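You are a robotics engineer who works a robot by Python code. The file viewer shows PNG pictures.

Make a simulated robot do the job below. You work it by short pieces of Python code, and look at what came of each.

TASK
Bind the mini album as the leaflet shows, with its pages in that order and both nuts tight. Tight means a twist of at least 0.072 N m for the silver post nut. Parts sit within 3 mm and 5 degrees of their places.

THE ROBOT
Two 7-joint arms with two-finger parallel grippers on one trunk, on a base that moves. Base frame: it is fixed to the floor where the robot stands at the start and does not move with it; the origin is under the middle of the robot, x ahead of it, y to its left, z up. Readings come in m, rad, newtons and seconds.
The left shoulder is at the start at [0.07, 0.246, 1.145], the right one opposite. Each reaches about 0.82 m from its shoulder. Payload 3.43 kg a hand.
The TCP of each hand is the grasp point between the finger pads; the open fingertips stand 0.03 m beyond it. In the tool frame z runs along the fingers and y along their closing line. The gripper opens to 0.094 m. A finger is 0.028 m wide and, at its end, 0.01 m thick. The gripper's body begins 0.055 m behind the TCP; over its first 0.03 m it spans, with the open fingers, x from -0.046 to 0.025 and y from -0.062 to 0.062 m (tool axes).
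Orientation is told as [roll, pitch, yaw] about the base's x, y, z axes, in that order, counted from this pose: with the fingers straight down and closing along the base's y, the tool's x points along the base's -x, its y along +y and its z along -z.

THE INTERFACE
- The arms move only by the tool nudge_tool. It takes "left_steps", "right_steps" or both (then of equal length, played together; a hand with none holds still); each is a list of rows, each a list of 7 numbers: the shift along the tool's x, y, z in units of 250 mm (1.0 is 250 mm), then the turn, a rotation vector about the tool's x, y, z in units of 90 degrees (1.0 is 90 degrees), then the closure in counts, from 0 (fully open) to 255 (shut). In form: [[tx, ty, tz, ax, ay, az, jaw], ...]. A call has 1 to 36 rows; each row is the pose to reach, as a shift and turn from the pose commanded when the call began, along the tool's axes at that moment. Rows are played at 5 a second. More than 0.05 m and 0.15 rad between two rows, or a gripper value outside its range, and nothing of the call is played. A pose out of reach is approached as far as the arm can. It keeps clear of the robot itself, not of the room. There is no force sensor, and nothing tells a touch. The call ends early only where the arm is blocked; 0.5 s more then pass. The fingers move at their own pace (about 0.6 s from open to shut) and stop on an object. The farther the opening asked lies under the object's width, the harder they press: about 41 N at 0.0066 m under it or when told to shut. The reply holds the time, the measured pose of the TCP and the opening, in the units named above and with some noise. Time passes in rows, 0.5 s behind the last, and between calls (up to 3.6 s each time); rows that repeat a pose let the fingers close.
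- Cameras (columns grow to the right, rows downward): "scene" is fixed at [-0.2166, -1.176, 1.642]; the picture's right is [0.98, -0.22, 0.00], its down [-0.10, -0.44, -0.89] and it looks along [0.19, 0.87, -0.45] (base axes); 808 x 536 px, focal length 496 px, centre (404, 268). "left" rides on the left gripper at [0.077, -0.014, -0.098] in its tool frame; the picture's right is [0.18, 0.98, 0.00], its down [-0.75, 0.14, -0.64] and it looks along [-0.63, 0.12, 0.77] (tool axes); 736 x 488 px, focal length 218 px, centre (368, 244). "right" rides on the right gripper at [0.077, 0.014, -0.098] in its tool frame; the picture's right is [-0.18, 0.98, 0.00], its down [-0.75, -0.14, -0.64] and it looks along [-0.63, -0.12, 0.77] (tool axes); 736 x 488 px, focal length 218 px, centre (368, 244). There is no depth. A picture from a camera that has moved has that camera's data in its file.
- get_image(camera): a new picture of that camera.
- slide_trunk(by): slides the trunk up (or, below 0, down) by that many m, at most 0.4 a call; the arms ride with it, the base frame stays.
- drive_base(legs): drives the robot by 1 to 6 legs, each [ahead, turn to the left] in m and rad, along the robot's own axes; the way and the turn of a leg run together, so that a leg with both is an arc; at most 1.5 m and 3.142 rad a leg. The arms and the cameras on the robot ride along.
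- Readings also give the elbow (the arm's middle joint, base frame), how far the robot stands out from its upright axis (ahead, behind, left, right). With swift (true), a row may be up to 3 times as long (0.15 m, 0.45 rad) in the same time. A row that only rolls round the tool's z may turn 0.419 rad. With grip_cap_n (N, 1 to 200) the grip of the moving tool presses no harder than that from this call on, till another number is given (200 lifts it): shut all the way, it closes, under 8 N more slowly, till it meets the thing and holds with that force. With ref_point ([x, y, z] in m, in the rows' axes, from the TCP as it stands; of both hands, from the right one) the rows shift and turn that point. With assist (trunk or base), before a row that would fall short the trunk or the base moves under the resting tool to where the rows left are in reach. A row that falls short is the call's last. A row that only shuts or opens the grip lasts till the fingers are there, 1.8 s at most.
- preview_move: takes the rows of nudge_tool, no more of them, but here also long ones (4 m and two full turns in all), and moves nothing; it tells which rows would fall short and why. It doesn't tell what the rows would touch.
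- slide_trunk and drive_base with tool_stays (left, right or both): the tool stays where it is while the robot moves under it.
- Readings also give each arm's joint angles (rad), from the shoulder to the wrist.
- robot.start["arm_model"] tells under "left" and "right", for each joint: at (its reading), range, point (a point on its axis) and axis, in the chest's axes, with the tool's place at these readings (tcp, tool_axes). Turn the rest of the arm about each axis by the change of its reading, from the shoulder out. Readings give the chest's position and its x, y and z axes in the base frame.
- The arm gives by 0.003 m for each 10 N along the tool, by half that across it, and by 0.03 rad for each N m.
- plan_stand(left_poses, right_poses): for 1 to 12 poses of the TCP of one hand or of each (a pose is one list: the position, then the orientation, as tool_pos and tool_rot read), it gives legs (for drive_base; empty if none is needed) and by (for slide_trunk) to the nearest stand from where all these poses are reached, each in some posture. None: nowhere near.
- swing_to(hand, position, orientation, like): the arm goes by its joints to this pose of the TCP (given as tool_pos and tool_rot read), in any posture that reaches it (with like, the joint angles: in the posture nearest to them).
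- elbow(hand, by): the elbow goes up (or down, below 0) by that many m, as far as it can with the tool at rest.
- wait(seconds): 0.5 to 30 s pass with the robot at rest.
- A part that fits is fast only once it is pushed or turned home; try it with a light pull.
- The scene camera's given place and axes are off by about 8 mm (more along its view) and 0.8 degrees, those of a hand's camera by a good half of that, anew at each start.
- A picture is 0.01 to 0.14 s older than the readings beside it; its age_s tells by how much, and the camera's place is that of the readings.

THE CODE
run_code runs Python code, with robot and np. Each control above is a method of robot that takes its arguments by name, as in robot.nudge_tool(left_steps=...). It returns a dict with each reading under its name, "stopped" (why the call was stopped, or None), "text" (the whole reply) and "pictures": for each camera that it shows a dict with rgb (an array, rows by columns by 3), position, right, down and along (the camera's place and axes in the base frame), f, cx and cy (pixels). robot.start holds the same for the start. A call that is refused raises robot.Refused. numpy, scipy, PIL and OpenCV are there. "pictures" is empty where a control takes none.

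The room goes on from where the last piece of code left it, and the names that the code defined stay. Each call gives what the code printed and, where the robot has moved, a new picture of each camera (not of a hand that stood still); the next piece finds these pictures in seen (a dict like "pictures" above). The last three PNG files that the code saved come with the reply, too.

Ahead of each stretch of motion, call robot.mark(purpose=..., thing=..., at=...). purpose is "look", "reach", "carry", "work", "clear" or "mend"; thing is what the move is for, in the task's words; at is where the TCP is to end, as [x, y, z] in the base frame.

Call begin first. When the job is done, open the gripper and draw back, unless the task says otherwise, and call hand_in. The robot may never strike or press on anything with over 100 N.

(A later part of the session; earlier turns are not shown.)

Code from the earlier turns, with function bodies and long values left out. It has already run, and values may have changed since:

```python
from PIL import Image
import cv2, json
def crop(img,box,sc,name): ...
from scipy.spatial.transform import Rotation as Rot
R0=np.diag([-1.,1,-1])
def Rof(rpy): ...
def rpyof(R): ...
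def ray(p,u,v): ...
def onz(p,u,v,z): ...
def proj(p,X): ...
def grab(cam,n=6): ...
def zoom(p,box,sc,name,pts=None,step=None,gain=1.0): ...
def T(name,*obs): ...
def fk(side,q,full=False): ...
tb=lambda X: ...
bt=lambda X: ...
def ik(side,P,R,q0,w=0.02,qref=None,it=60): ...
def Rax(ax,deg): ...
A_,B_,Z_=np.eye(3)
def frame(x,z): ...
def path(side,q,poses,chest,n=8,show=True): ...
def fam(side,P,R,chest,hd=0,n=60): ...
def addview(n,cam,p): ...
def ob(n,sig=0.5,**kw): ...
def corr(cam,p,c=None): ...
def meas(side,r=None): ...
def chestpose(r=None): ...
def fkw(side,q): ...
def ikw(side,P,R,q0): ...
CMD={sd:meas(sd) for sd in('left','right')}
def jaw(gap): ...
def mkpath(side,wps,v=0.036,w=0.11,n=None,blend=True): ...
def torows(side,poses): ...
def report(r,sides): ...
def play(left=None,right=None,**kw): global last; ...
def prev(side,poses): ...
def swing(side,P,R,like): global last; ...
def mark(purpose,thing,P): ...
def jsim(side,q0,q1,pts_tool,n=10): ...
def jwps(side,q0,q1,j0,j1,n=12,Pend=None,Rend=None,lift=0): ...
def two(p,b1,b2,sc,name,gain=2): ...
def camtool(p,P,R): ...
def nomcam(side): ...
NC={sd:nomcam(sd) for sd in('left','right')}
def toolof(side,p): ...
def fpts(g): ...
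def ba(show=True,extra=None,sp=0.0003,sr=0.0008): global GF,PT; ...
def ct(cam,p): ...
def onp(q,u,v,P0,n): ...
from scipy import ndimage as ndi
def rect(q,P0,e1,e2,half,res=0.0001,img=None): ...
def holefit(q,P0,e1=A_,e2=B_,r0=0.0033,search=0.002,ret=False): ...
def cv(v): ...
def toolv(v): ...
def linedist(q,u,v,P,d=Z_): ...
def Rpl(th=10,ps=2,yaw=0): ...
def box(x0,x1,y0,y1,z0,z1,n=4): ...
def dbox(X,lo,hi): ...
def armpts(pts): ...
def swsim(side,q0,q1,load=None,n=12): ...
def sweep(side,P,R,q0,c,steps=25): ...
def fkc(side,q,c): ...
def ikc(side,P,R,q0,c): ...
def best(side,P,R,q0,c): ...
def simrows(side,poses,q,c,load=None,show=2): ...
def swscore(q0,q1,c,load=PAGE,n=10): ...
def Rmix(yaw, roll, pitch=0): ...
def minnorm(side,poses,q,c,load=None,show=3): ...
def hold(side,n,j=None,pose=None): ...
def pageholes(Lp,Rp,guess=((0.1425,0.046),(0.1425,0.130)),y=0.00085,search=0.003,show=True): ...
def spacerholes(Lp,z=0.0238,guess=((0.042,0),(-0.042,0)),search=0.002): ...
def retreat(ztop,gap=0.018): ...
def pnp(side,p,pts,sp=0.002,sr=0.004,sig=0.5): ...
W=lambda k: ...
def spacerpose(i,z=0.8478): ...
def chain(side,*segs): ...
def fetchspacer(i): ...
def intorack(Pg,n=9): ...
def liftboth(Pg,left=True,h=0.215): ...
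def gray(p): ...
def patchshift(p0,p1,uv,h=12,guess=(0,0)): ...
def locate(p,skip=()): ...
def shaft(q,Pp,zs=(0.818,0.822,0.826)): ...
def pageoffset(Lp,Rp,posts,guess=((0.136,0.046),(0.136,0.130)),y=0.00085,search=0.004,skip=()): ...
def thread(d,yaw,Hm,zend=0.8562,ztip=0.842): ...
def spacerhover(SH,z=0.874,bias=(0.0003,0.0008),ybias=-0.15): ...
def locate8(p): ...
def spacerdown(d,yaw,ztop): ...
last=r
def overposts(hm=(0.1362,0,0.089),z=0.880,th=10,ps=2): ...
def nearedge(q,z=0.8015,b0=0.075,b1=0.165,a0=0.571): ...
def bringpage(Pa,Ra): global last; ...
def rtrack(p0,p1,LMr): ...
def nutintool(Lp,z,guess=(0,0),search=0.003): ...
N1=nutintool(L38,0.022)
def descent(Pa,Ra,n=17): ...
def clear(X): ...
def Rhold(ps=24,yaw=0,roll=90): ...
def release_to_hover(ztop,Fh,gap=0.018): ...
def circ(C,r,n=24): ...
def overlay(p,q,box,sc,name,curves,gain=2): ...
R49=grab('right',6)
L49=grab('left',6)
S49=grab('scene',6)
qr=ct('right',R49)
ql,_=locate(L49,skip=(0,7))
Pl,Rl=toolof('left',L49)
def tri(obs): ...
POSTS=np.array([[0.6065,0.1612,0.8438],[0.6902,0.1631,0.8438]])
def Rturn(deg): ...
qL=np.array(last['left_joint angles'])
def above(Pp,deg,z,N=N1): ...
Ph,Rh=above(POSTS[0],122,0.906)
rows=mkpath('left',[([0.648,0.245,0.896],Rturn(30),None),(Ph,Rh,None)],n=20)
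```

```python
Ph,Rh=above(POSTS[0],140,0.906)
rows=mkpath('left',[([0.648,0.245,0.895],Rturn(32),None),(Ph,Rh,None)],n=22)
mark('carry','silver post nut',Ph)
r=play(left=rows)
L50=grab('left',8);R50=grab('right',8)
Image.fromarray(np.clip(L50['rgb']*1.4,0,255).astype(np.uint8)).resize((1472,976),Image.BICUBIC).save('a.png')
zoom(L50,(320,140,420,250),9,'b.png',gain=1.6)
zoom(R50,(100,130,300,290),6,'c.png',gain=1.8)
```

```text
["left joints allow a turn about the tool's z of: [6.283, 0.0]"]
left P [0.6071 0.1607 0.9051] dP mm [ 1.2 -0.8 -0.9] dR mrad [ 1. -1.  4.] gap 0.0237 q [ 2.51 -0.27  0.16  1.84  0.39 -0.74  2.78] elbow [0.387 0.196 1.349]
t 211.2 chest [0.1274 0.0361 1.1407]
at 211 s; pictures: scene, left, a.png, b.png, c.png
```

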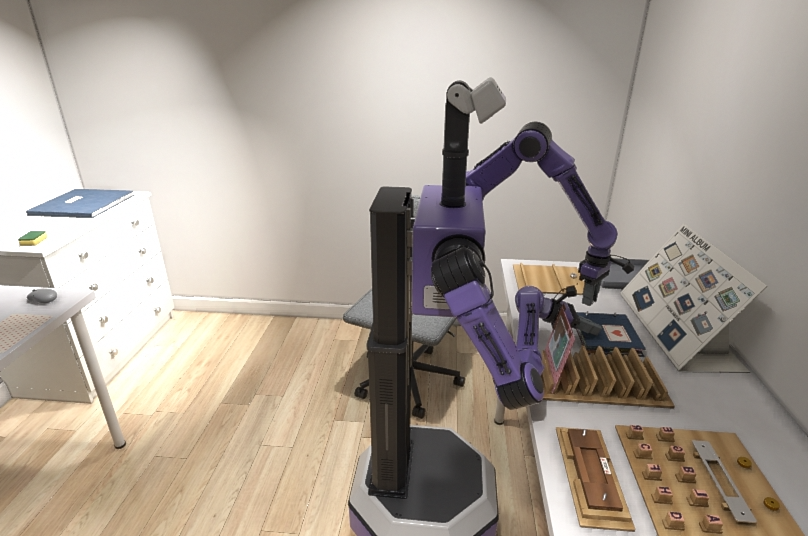

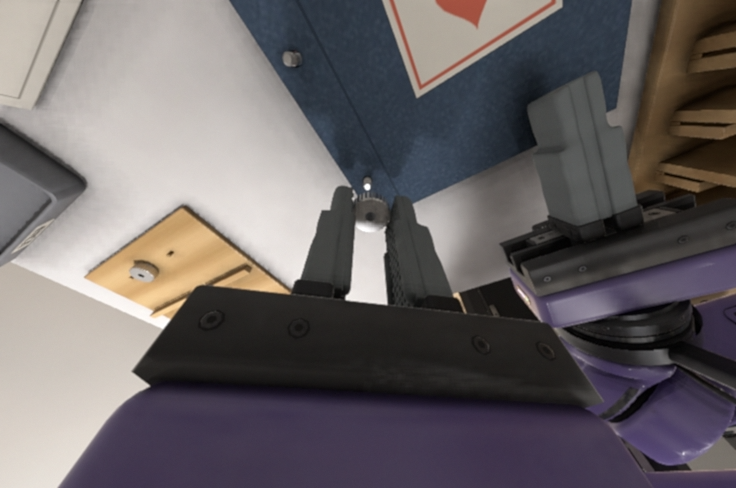

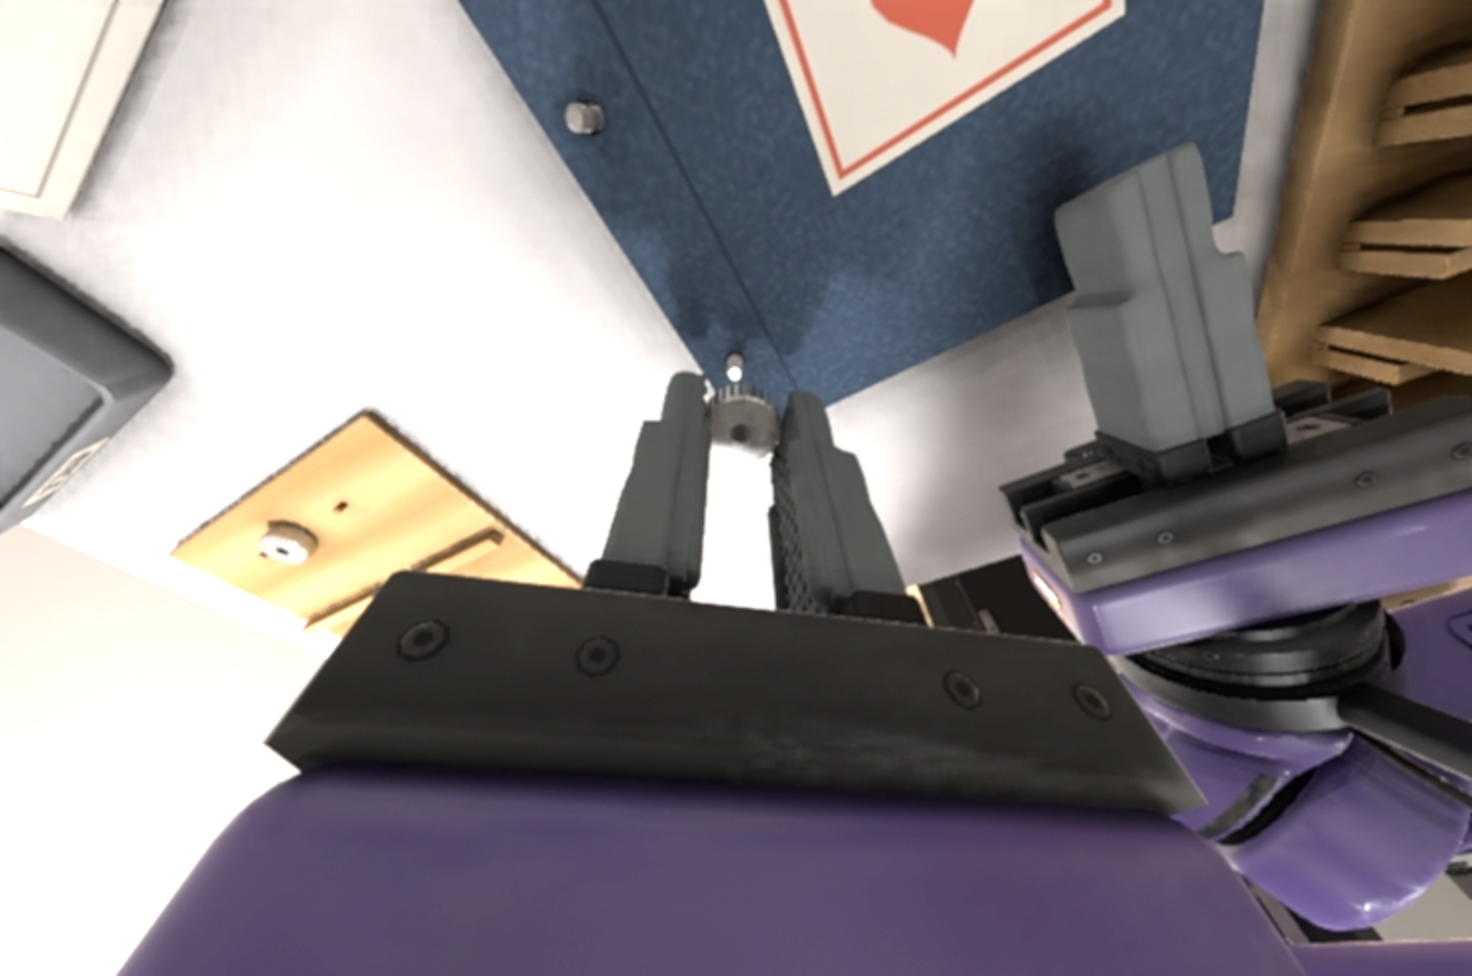

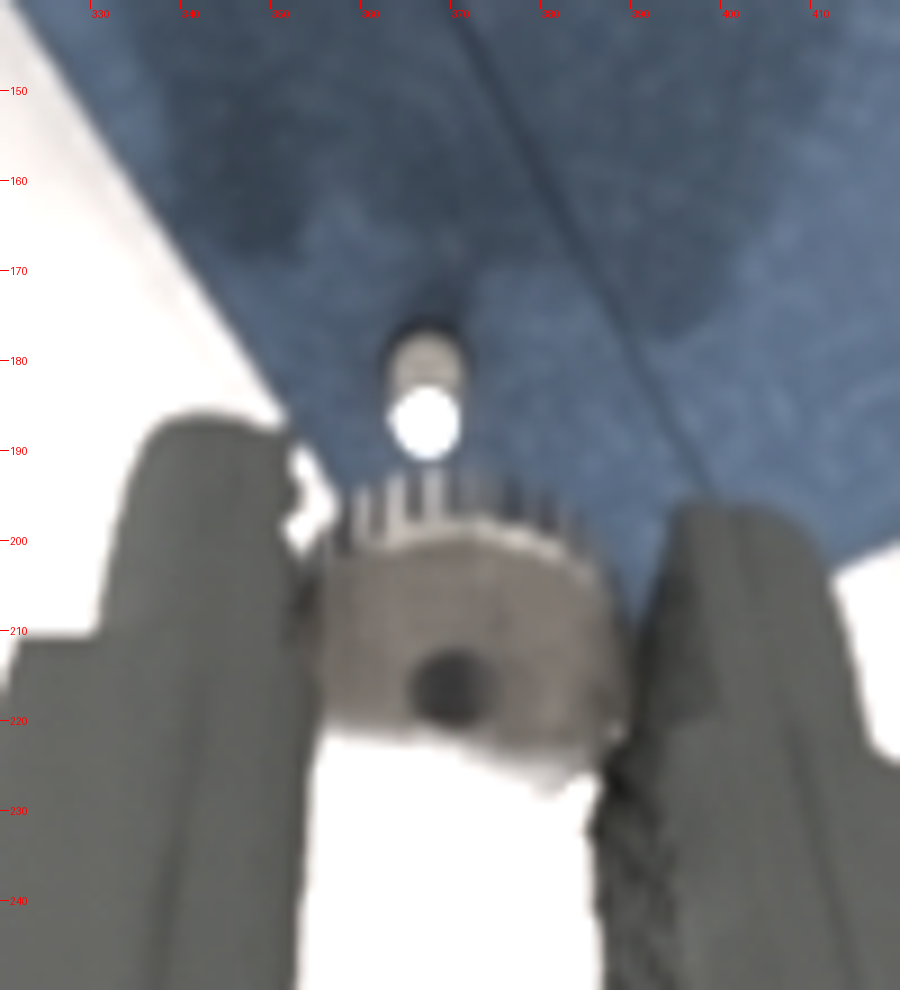

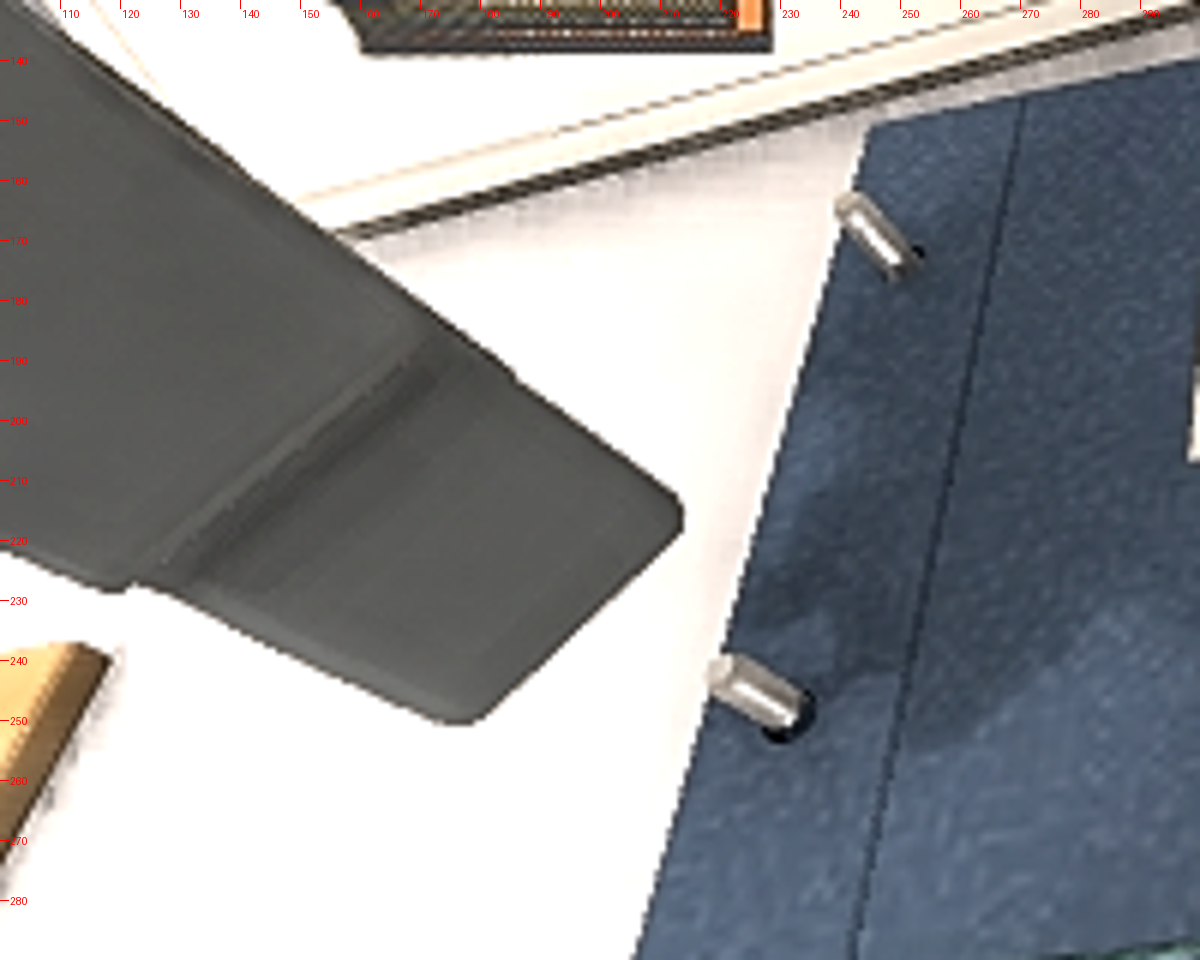

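```python
qtl=corr('left',NC['left']);qtl['rgb']=L50['rgb']
Pl,Rl=toolof('left',L50);print('tool',Pl,Rot.from_matrix(Rl@Rh.T).as_rotvec()*1000)
N=nutintool(L50,0.022,guess=N1[:2])
zt=Pl[2]-0.8438
C,r_,e=holefit(qtl,onp(qtl,367.2,186.8,[0,0,zt],Z_),r0=0.0028,search=0.001);print('post in tool',C,r_,e,proj(qtl,C),'->offset tool mm',np.round((C-N)[:2]*1000,2),'table',np.round(Rl@np.r_[(C-N)[:2],0]*1000,2))
zoom(L50,(275,42,310,76),20,'a.png',gain=1.6)
ql=ct('left',L50);print([proj(ql,X) for X in (POSTS[0],POSTS[1],[0.6384,0.1076,0.8305])])
q2,(P2l,R2l)=pnp('left',L50,[(POSTS[0],proj(qtl,C),0.3),(POSTS[1],(290.2,59.2),0.6),([0.6384,0.1076,0.8305],(417.6,98.6),0.4)],sp=0.002,sr=0.003)
print(P2l,'post in tool',R2l.T@(POSTS[0]-P2l))
# right camera: finger silhouette
qr=ct('right',R50)
def edgefit(p,a,b,w=3,n=25):
    g=gray(p).astype(np.float32);a=np.array(a,float);b=np.array(b,float);t=(b-a)/np.linalg.norm(b-a);nn=np.array([-t[1],t[0]]);out=[]
    s=np.arange(-w,w+.01,0.1)
    for f in np.linspace(0,1,n):
        c_=a+(b-a)*f;X=c_+s[:,None]*nn;v=ndi.map_coordinates(g,[X[:,1]-.5,X[:,0]-.5],order=3);d=np.abs(np.gradient(v));d=np.clip(d-0.5*d.max(),0,None);out.append(c_+nn*(d@s)/d.sum())
    out=np.array(out);m=out.mean(0);u=np.linalg.svd(out-m)[2][0];return m+u*((a-m)@u),m+u*((b-m)@u)
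e1=edgefit(R50,(190,196),(208,209));e2=edgefit(R50,(140,233.7),(170,248.5))
def az(q,uv):
    o,d=ray(q,*uv);return np.arctan2(d[1],d[0])
print(np.degrees([az(qr,u) for u in (*e1,*e2)]))
pe1=edgefit(R50,(225,240),(232,244),w=2);pe2=edgefit(R50,(221,246.8),(227,250.3),w=2)
print(np.degrees([az(qr,u) for u in (*pe1,*pe2)]),np.degrees(np.arctan2(*(POSTS[0]-qr['position'])[1::-1])))
for xx in(-0.014,0.014):
    for yy in (-0.012,-0.020,0.012,0.02):
        X=P2l+R2l@[xx,yy,0.025];print(xx,yy,np.degrees(np.arctan2(*(X-qr['position'])[1::-1])).round(2))
```

```text
tool [0.6052 0.1621 0.9045] [ 0.0219 -0.3453  1.8259]
nut hole in tool [ 0.0007 -0.0002  0.022 ] D 6.28 rms 0.15 [370.4725 216.8533]
post in tool [ 0.0012 -0.0022  0.0607] 0.0024742638827889595 0.0001799130900113174 [367.3959 187.0366] ->offset tool mm [ 0.54 -2.  ] table [1.7  1.18 0.  ]
[array([370.2686, 187.0584]), array([290.5872,  58.2639]), array([420.891 ,  97.1686])]
pnp [ 1.6  0.6 -1.7  0.5  2.8 -3.6] res [0.3 1.5 0.1]
[0.6048 0.1601 0.9061] post in tool [ 0.0005 -0.0019  0.0623]
[50.6297 50.6014 62.9006 62.9509]
[54.652  54.6737 56.8604 56.8358] 55.927053186626814
-0.014 -0.012 60.58
-0.014 -0.02 60.11
-0.014 0.012 62.28
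-0.014 0.02 62.98
0.014 -0.012 50.9
0.014 -0.02 50.88
0.014 0.012 51.0
0.014 0.02 51.03
at 211 s; pictures: a.png
```

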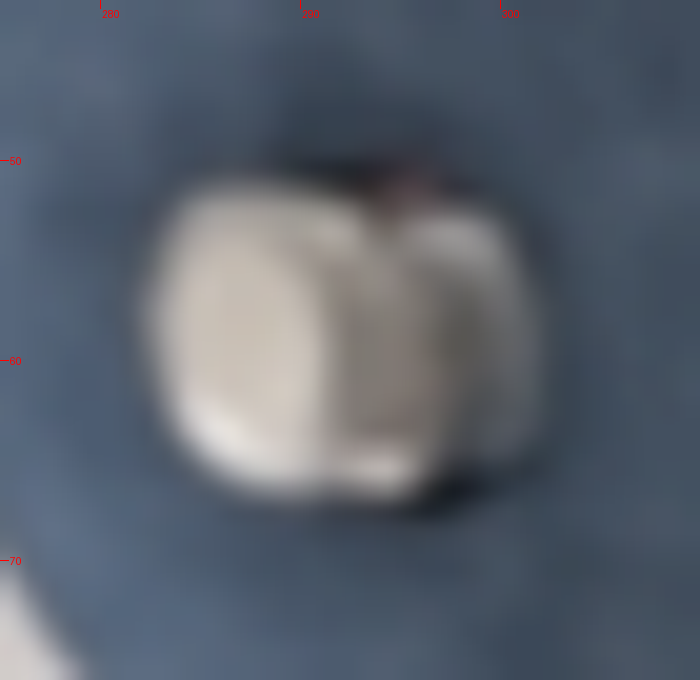

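```python
q50,(P50,R50l)=pnp('left',L50,[(POSTS[0],(367.3,186.9),0.3),(POSTS[1],(287.2,58.7),0.4),([0.6384,0.1076,0.8305],(417.6,98.6),0.4)],sp=0.002,sr=0.003)
off=R50l.T@(POSTS[0]-P50);print(P50,'post in tool',off,'corr table',R50l@np.r_[(off-N1)[:2],0])
ZC=0.8303
def hp(im): 
    g=np.log(im.mean(-1)+8);return ndi.gaussian_filter(g,1.0)-ndi.gaussian_filter(g,5)
def planeloc(side,pref,qref,p,cents,h=0.007,res=0.0002,sp=0.002,sr=0.003,show=True,minsc=0.45):
    """camera pose of p relative to the reference still, from patches of the cover plane"""
    q=ct(side,p)
    for it in range(2):
        pts=[];scs=[]
        for C_ in cents:
            X=np.array([C_[0],C_[1],C_[2] if len(C_)>2 else ZC]);u=proj(q,X);u0=proj(qref,X)
            if not all(14<w[0]<722 and 14<w[1]<474 for w in(u,u0)):continue
            a=hp(rect(qref,X,A_,B_,h,res,img=pref['rgb'])[0]).astype(np.float32);S=0.004
            b=hp(rect(q,X,A_,B_,h+S,res,img=p['rgb'])[0]).astype(np.float32)
            m=cv2.matchTemplate(b,a,cv2.TM_CCOEFF_NORMED);_,sc,_,loc=cv2.minMaxLoc(m)
            if sc<minsc or not(0<loc[0]<m.shape[1]-1 and 0<loc[1]<m.shape[0]-1):continue
            i,j=loc[1],loc[0];dx=0.5*(m[i,j-1]-m[i,j+1])/(m[i,j-1]-2*m[i,j]+m[i,j+1]);dy=0.5*(m[i-1,j]-m[i+1,j])/(m[i-1,j]-2*m[i,j]+m[i+1,j])
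            d=np.array([(j+dx)*res-S,(i+dy)*res-S,0]);pts.append((X,proj(q,X+d),0.4));scs.append(round(float(sc),2))
        q,PR=pnp(side,p,pts,sp=sp,sr=sr)
    if show:print(len(pts),'patches',scs)
    return q,PR
d=R50l@np.r_[(off-N1)[:2],0]
P,R=CMD['left'];P1=P+0.7*np.r_[d[:2],0];P1[2]=0.8812
Pm=P1.copy();Pm[2]=0.896
mark('carry','silver post nut',P1)
r=play(left=mkpath('left',[(Pm,R,None),(P1,R,None)],n=6))
L51=grab('left',8);R51=grab('right',8)
Image.fromarray(np.clip(L51['rgb']*1.4,0,255).astype(np.uint8)).resize((1472,976),Image.BICUBIC).save('a.png')
zoom(R51,(130,160,300,290),7,'c.png',gain=1.8)
```

```text
pnp [ 1.9  0.1 -0.7 -0.   1.8 -1.8] res [0.2 0.1 0.8]
[0.6044 0.1601 0.9051] post in tool [ 0.0009 -0.0022  0.0613] corr table [0.0015 0.0014 0.    ]
["left joints allow a turn about the tool's z of: [6.283, 0.0]"]
left P [0.608  0.1594 0.8798] dP mm [ 1.1 -3.1 -1.4] dR mrad [ 1. -1.  4.] gap 0.0237 q [ 2.44 -0.28  0.14  1.82  0.38 -0.68  2.75] elbow [0.401 0.194 1.333]
t 212.9 chest [0.1274 0.0363 1.1407]
at 213 s; pictures: scene, left, a.png, c.png
```

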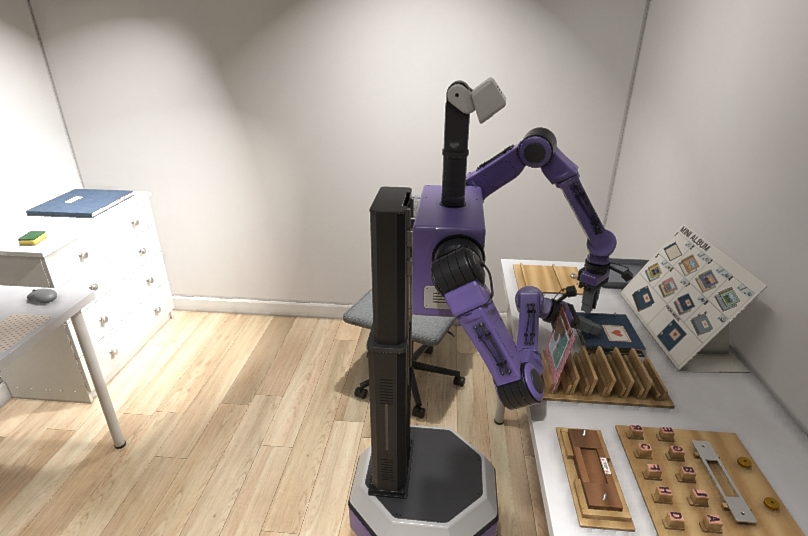

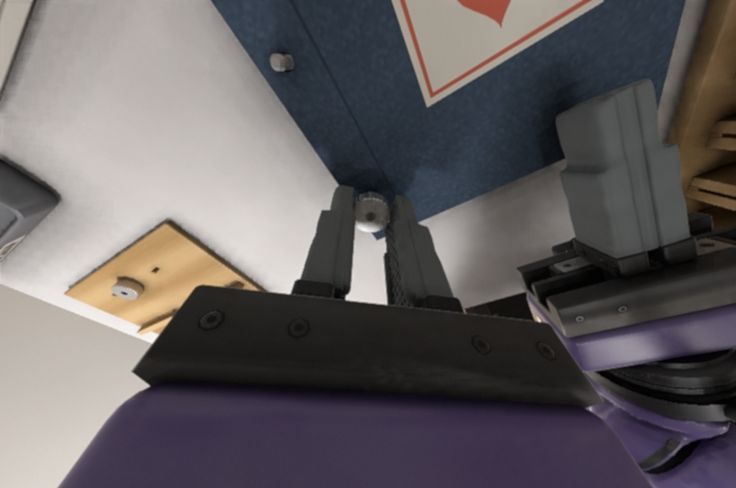

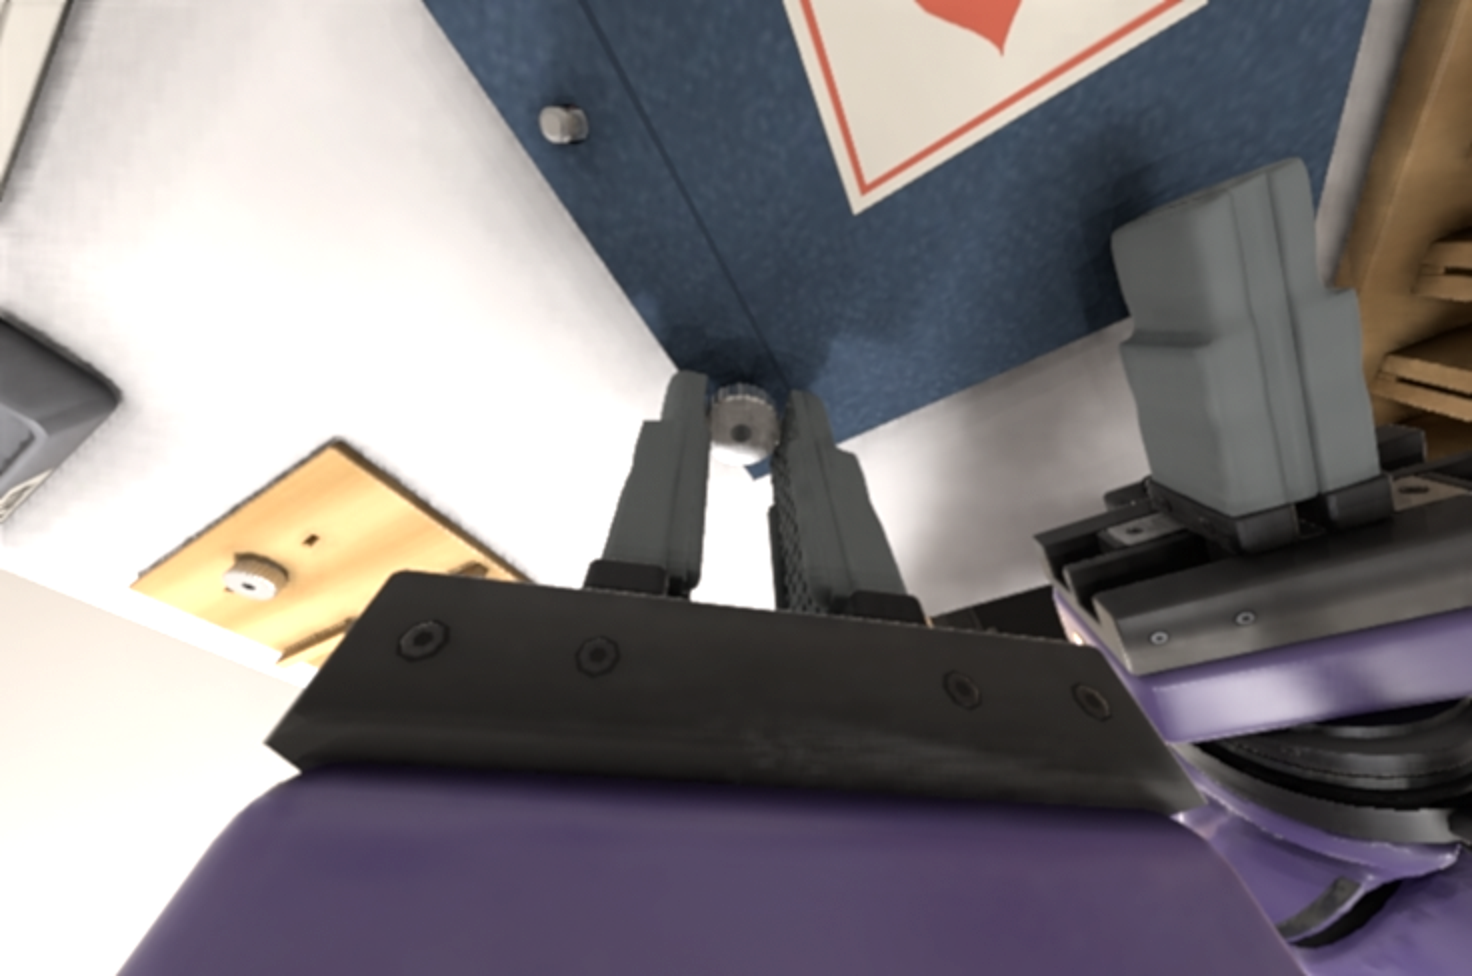

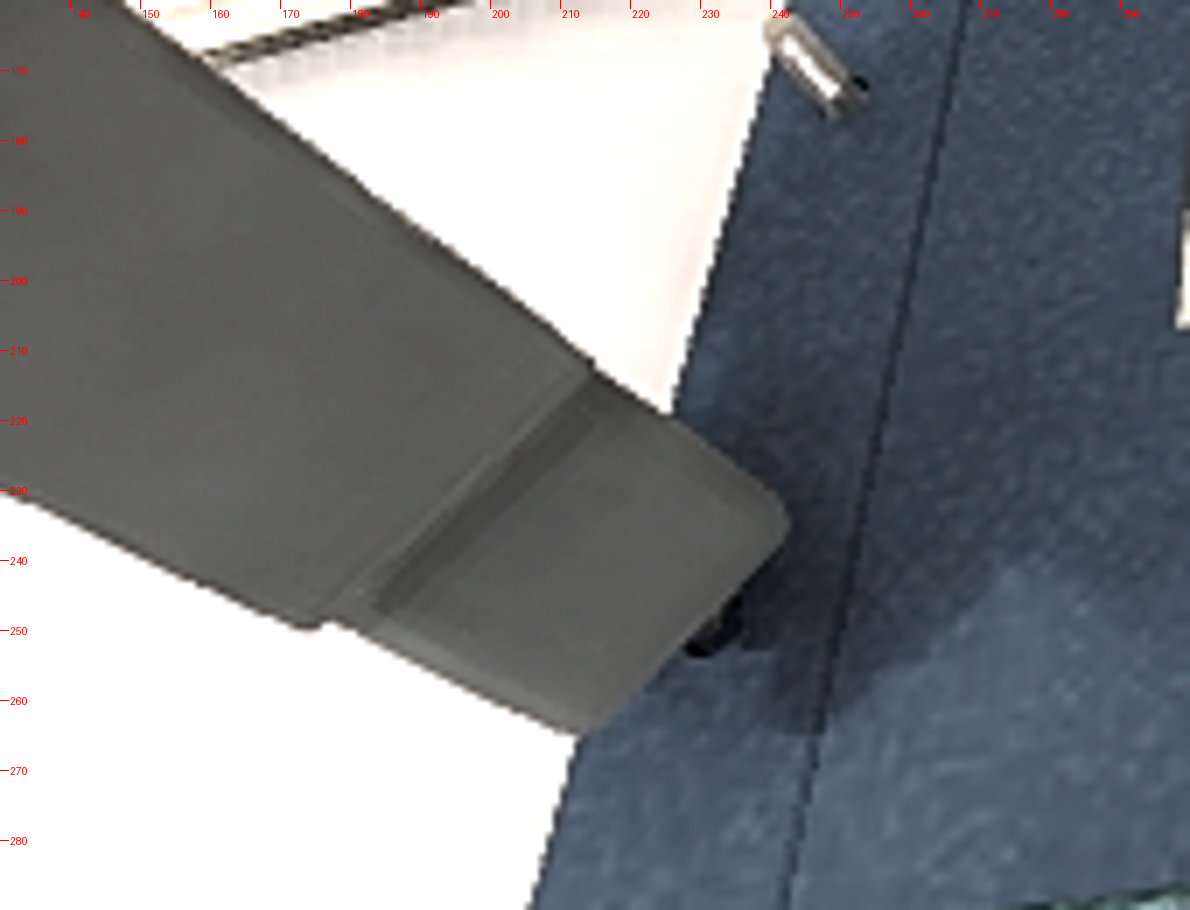

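```python
CENT=[(a_,b_) for a_ in np.arange(0.60,0.72,0.018) for b_ in (0.105,0.125,0.143)]+[(0.6384,0.1076),(0.64,0.03),(0.655,0.068),(0.66,0.165),(0.645,0.163),(0.675,0.163)]
q51,(P51,R51l)=planeloc('left',L50,q50,L51,CENT)
off=R51l.T@(POSTS[0]-P51);print(P51,'post in tool',off,'corr table',R51l@np.r_[(off-N1)[:2],0])
qr=ct('right',R51)
e1=edgefit(R51,(217,214.5),(224,219));e2=edgefit(R51,(182,251),(205,262))
print(np.degrees([az(qr,u) for u in (*e1,*e2)]),np.degrees([az(qr,u) for u in (*pe1,*pe2)]))
for xx in(-0.014,0.014):
    X=P51+R51l@[xx,0.02,0.025];print(xx,np.degrees(np.arctan2(*(X-qr['position'])[1::-1])).round(2))
print(np.degrees(np.arctan2(*(POSTS[0]-qr['position'])[1::-1])))
nutintool(L51,0.022,guess=N1[:2])
```

```text
code108:6: RuntimeWarning: invalid value encountered in log
  g=np.log(im.mean(-1)+8);return ndi.gaussian_filter(g,1.0)-ndi.gaussian_filter(g,5)
pnp [ 1.   1.9  0.1 -0.   3.4 -5. ] res [0.1 0.2 0.6 0.1 0.1 0.1 0.2 0.  0.1 0.3 0.1 0.1 0.1 0.2 0.2 0.1 0.1 0.2 0.2]
pnp [ 1.   1.9  0.1  0.2  3.  -4.9] res [0.1 0.2 0.7 0.1 0.1 0.1 0.1 0.  0.1 0.1 0.1 0.1 0.1 0.1 0.2 0.1 0.1 0.2 0.2]
19 patches [0.9, 0.82, 0.55, 0.87, 0.91, 0.86, 0.98, 0.95, 0.95, 0.99, 0.96, 0.96, 0.96, 0.97, 0.97, 0.99, 0.9, 0.73, 0.85]
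[0.6062 0.1606 0.8799] post in tool [-0.0002 -0.0006  0.0361] corr table [-0.0004  0.0009  0.    ]
[50.286  50.1674 62.2377 62.3701] [54.6564 54.6781 56.8648 56.8403]
-0.014 62.5
0.014 50.64
55.868436774026065
nut hole in tool [ 0.0007 -0.0002  0.022 ] D 6.31 rms 0.14 [370.5559 216.8318]
at 213 s; pictures: none, as the robot has not moved
```

```python
zoom(L49,(445,185,485,220),14,'a.png',gain=1.2)
two(L50,(125,250,180,290),(170,195,200,225),14,'b.png',gain=1.1)
two(L51,(105,260,165,310),(152,210,182,240),14,'c.png',gain=1.1)
```

```text
at 213 s; pictures: a.png, b.png, c.png
```

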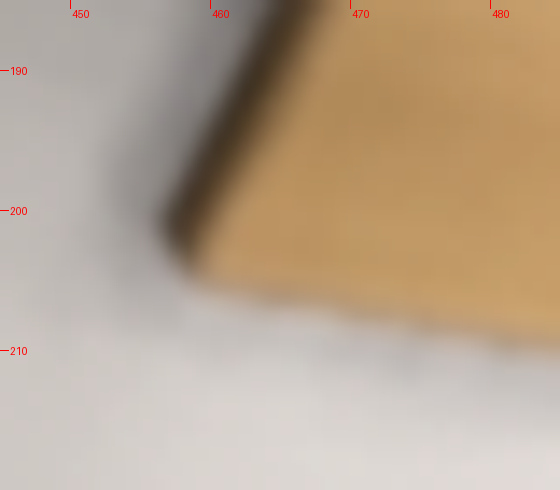

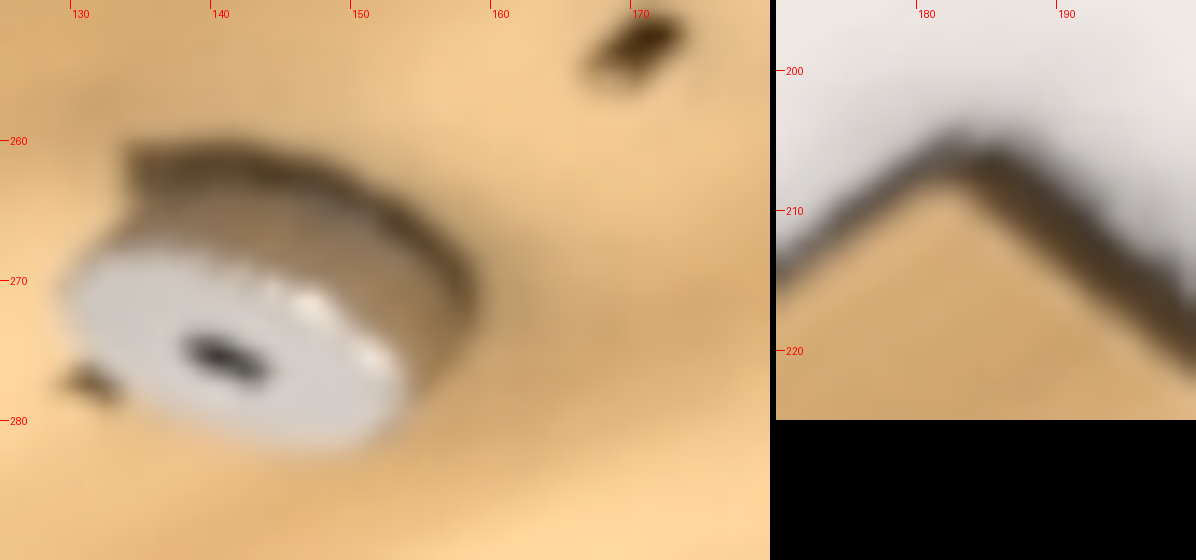

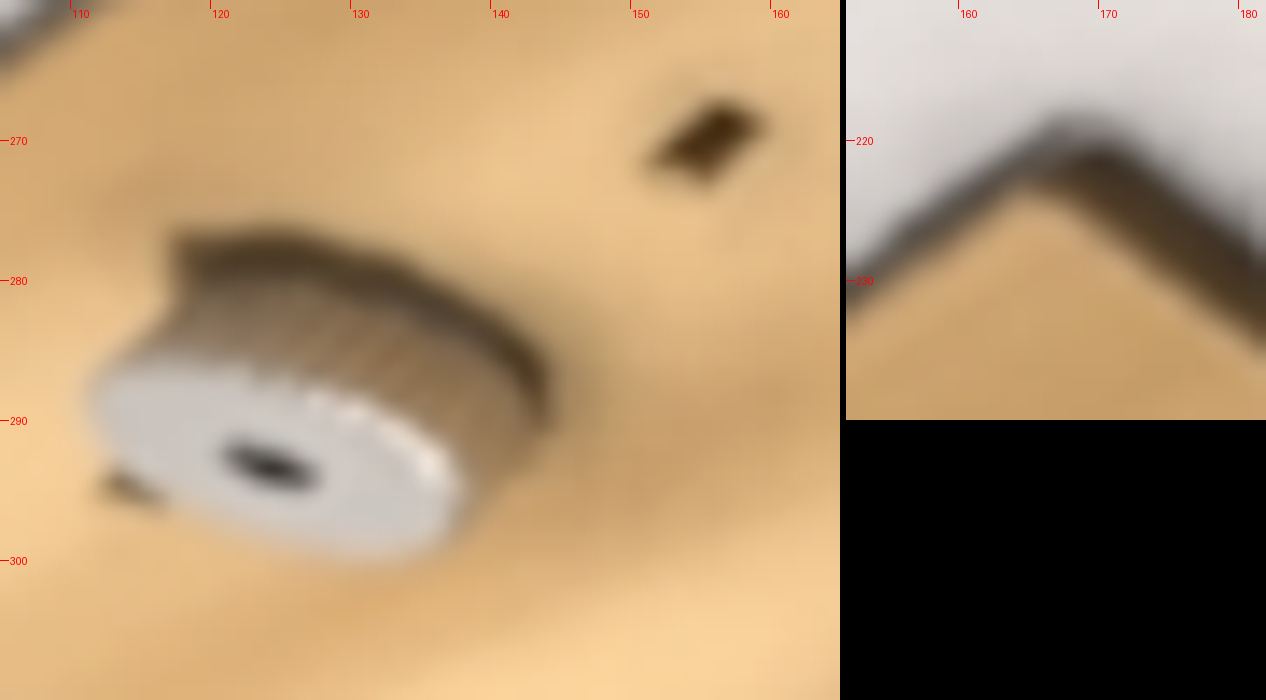

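```python
q49,_=locate(L49,skip=(0,7))
print('board corner',tri([(q49,(459.3,205.2)),(q50,(181.6,208.2)),(q51,(165.0,223.3))]))
T,e=tri([(q49,(627.6,203.0)),(q50,(141.0,275.6)),(q51,(124.3,293.3))]);print('nut top',T,e)
T51=onp(q51,124.3,293.3,T,Z_);T49=onp(q49,627.6,203.0,T,Z_)
cols=[(255,0,0),(0,255,0),(255,255,0),(0,255,255)]
overlay(L51,q51,(105,268,150,305),22,'a.png',[(circ(T51-[0,0,h],0.012,60),c_) for h,c_ in zip((0,0.008,0.011,0.014),cols)],gain=1.2)
overlay(L49,q49,(585,175,655,222),15,'b.png',[(circ(T49-[0,0,h],0.012,60),c_) for h,c_ in zip((0,0.008,0.011,0.014),cols)],gain=1.2)
overlay(L51,qtl,(345,180,400,240),16,'c.png',[(circ(N1+[0,0,h],0.012,60),c_) for h,c_ in zip((0,0.008,0.011,0.014),cols)],gain=2.2)
```

```text
7 features pnp [ 0.6 -1.4 -0.7 -0.2 -1.3 -1.8] res [0.2 0.5 0.2 0.2 0.2 0.4 0.1]
board corner (array([0.6606, 0.3398, 0.8081]), [[-0.1, -0.2], [-0.5, -0.2], [0.3, 0.2]])
nut top [0.6288 0.4521 0.8226] [[-0.1, -0.1], [-0.2, -0.1], [0.2, 0.1]]
at 213 s; pictures: a.png, b.png, c.png
```

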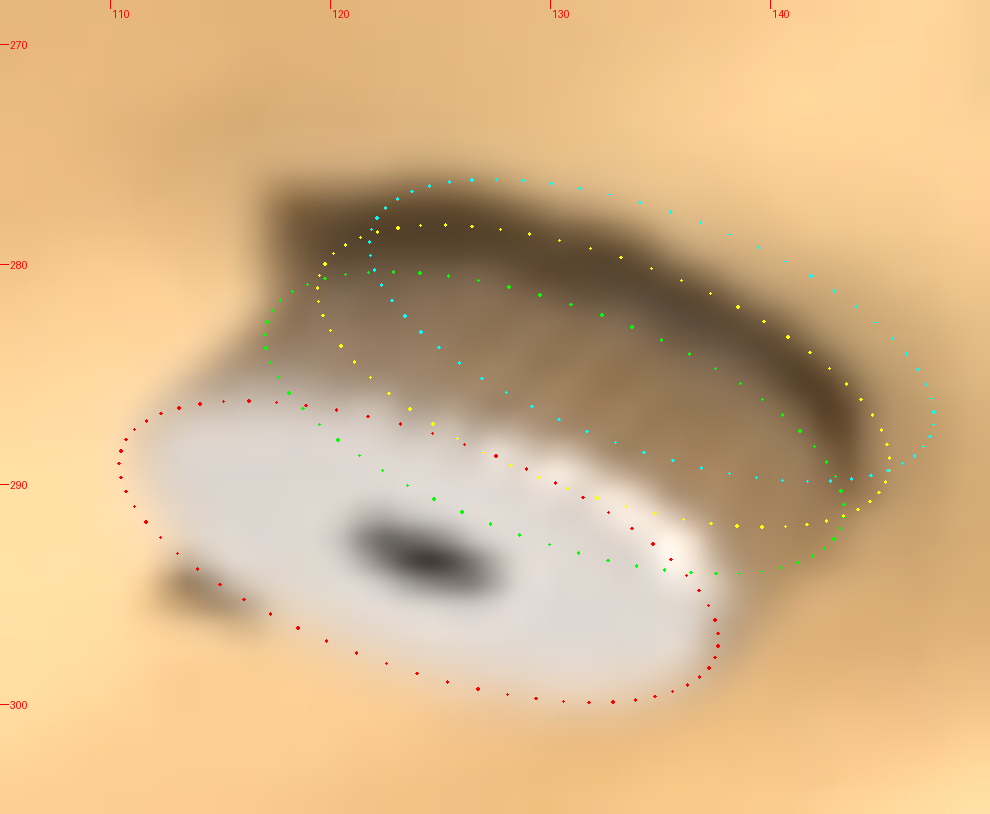

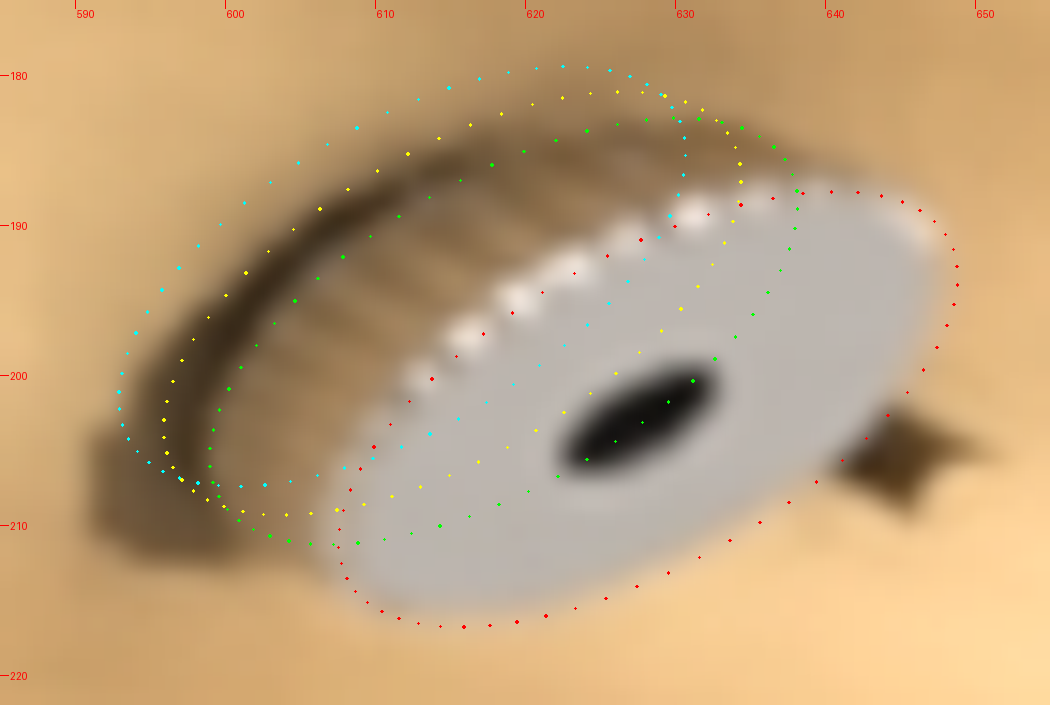

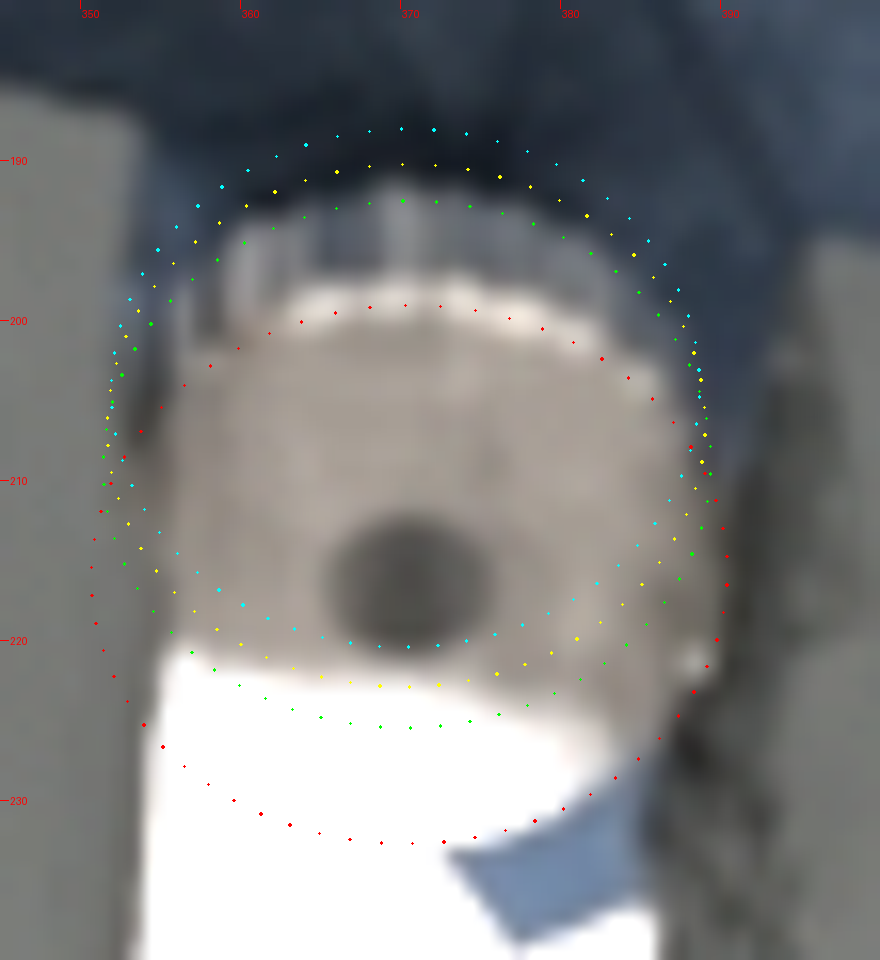

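```python
P,R=CMD['left'];P1=P+[-0.0004,0.0008,0];P2_=P1-[0,0,0.002]
mark('carry','silver post nut',P2_)
r=play(left=chain('left',([(P1,R,None)],2),([(P2_,R,None)],3)))
def look(n,ref=None,nut=True):
    L=grab('left',8);R_=grab('right',6)
    q,(P,R)=planeloc('left',L50,q50,L,CENT,show=False)
    off=R.T@(POSTS[0]-P);print('tool',P,'cmd',CMD['left'][0],'post in tool',off)
    if nut: nutintool(L,0.022,guess=N1[:2])
    return L,R_,q,P,R
L52,R52,q52,P52,R52l=look(52)
qr=ct('right',R52)
zoom(R52,(170,190,270,280),10,'c.png',gain=2)
zoom(L52,(345,180,400,240),16,'a.png',gain=2.2)
e1=edgefit(R52,(219,216),(225,220));e2=edgefit(R52,(184,251.5),(205,261.5))
print(np.degrees([az(qr,u) for u in (*e1,*e2)]),np.degrees([az(qr,u) for u in (*pe1,*pe2)]))
```

```text
["left joints allow a turn about the tool's z of: [6.283, 0.0]"]
left P [0.6079 0.163  0.8789] dP mm [ 1.4 -0.3 -0.3] dR mrad [ 1. -1.  4.] gap 0.0237 q [ 2.43 -0.28  0.14  1.82  0.38 -0.68  2.75] elbow [0.401 0.193 1.334]
t 214.1 chest [0.1275 0.0363 1.1407]
pnp [ 1.3  1.5 -0.3  0.3  2.2 -4. ] res [0.1 0.1 0.1 0.1 0.2 0.2 0.1 0.1 0.3 0.1 0.2 0.  0.2 1.7 0.1 0.2 0.3 0.1]
pnp [ 1.3  1.5 -0.3  0.4  2.2 -3.8] res [0.2 0.1 0.2 0.  0.2 0.1 0.  0.1 0.4 0.1 0.1 0.1 0.2 1.6 0.1 0.2 0.3 0.1]
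tool [0.606  0.162  0.8786] cmd [0.6065 0.1633 0.8792] post in tool [0.001  0.0004 0.0348]
nut hole in tool [ 0.0007 -0.0002  0.022 ] D 6.29 rms 0.13 [370.5337 216.8338]
[50.786  50.5506 62.6674 62.7503] [54.6603 54.6821 56.869  56.8446]
at 214 s; pictures: scene, c.png, a.png
```

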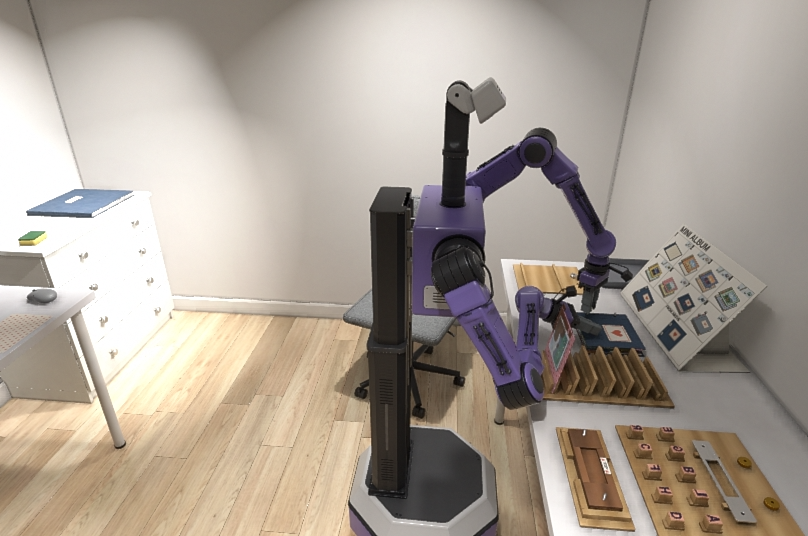

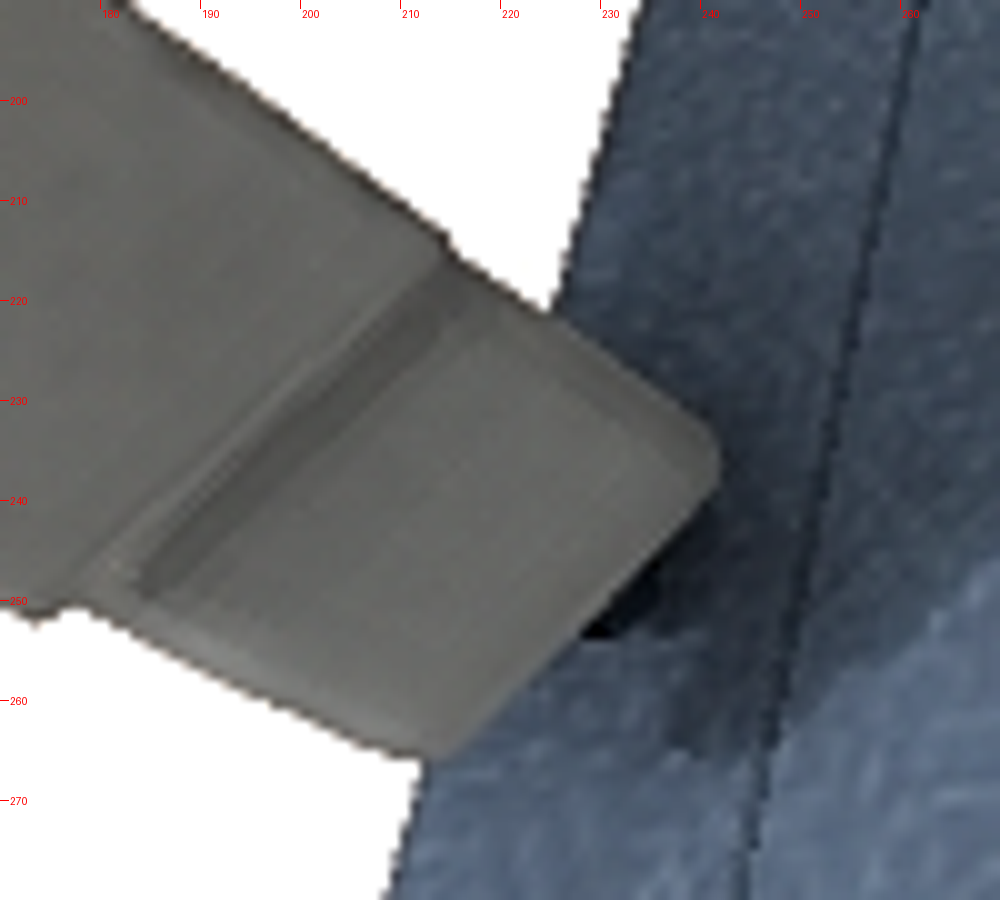

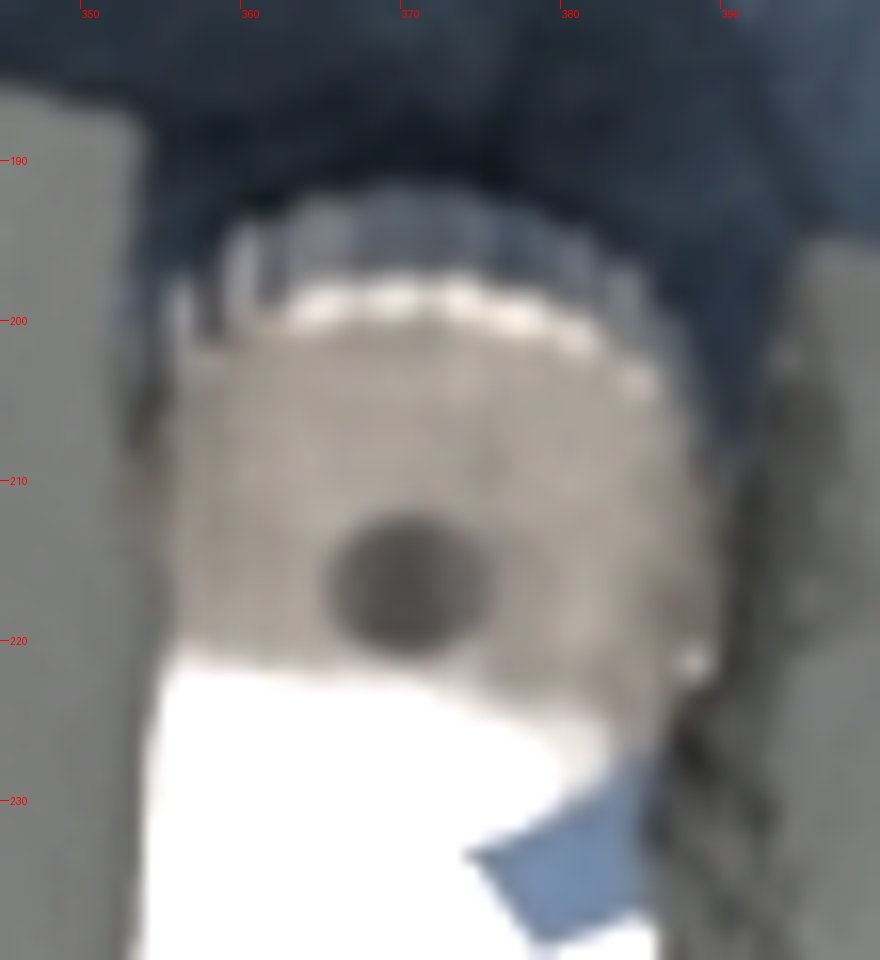

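```python
P,R=CMD['left'];P2_=P+[0,-0.0002,-0.0025]
mark('carry','silver post nut',P2_)
r=play(left=chain('left',([(P2_,R,None)],3)))
L53,R53,q53,P53,R53l=look(53)
zoom(R53,(170,190,270,280),10,'c.png',gain=2)
zoom(L53,(345,180,400,240),16,'a.png',gain=2.2)
```

```text
["left joints allow a turn about the tool's z of: [6.283, 0.0]"]
left P [0.6074 0.1616 0.8751] dP mm [ 0.9 -1.5 -1.6] dR mrad [ 1. -1.  4.] gap 0.0237 q [ 2.42 -0.28  0.14  1.82  0.38 -0.67  2.74] elbow [0.403 0.195 1.332]
t 215.0 chest [0.1276 0.0363 1.1407]
pnp [ 0.9  1.4  1.4  0.1  1.9 -4.3] res [ 0.1  0.2  0.1  0.1  0.2  0.2  0.1  0.1  0.3  0.1  0.1  0.1  0.2 15.4  0.2  0.2  0.4  0.1]
pnp [ 0.8  1.2  1.5 -0.4  2.9 -3.9] res [0.1 0.2 0.2 0.  0.1 0.1 0.  0.  0.1 0.  0.1 0.1 0.1 0.1 0.3 0.2]
tool [0.6057 0.1618 0.8749] cmd [0.6065 0.1631 0.8767] post in tool [ 0.001  -0.      0.0311]
nut hole in tool [ 0.0007 -0.0002  0.022 ] D 6.31 rms 0.15 [370.4712 216.8267]
at 215 s; pictures: scene, left, c.png, a.png
```

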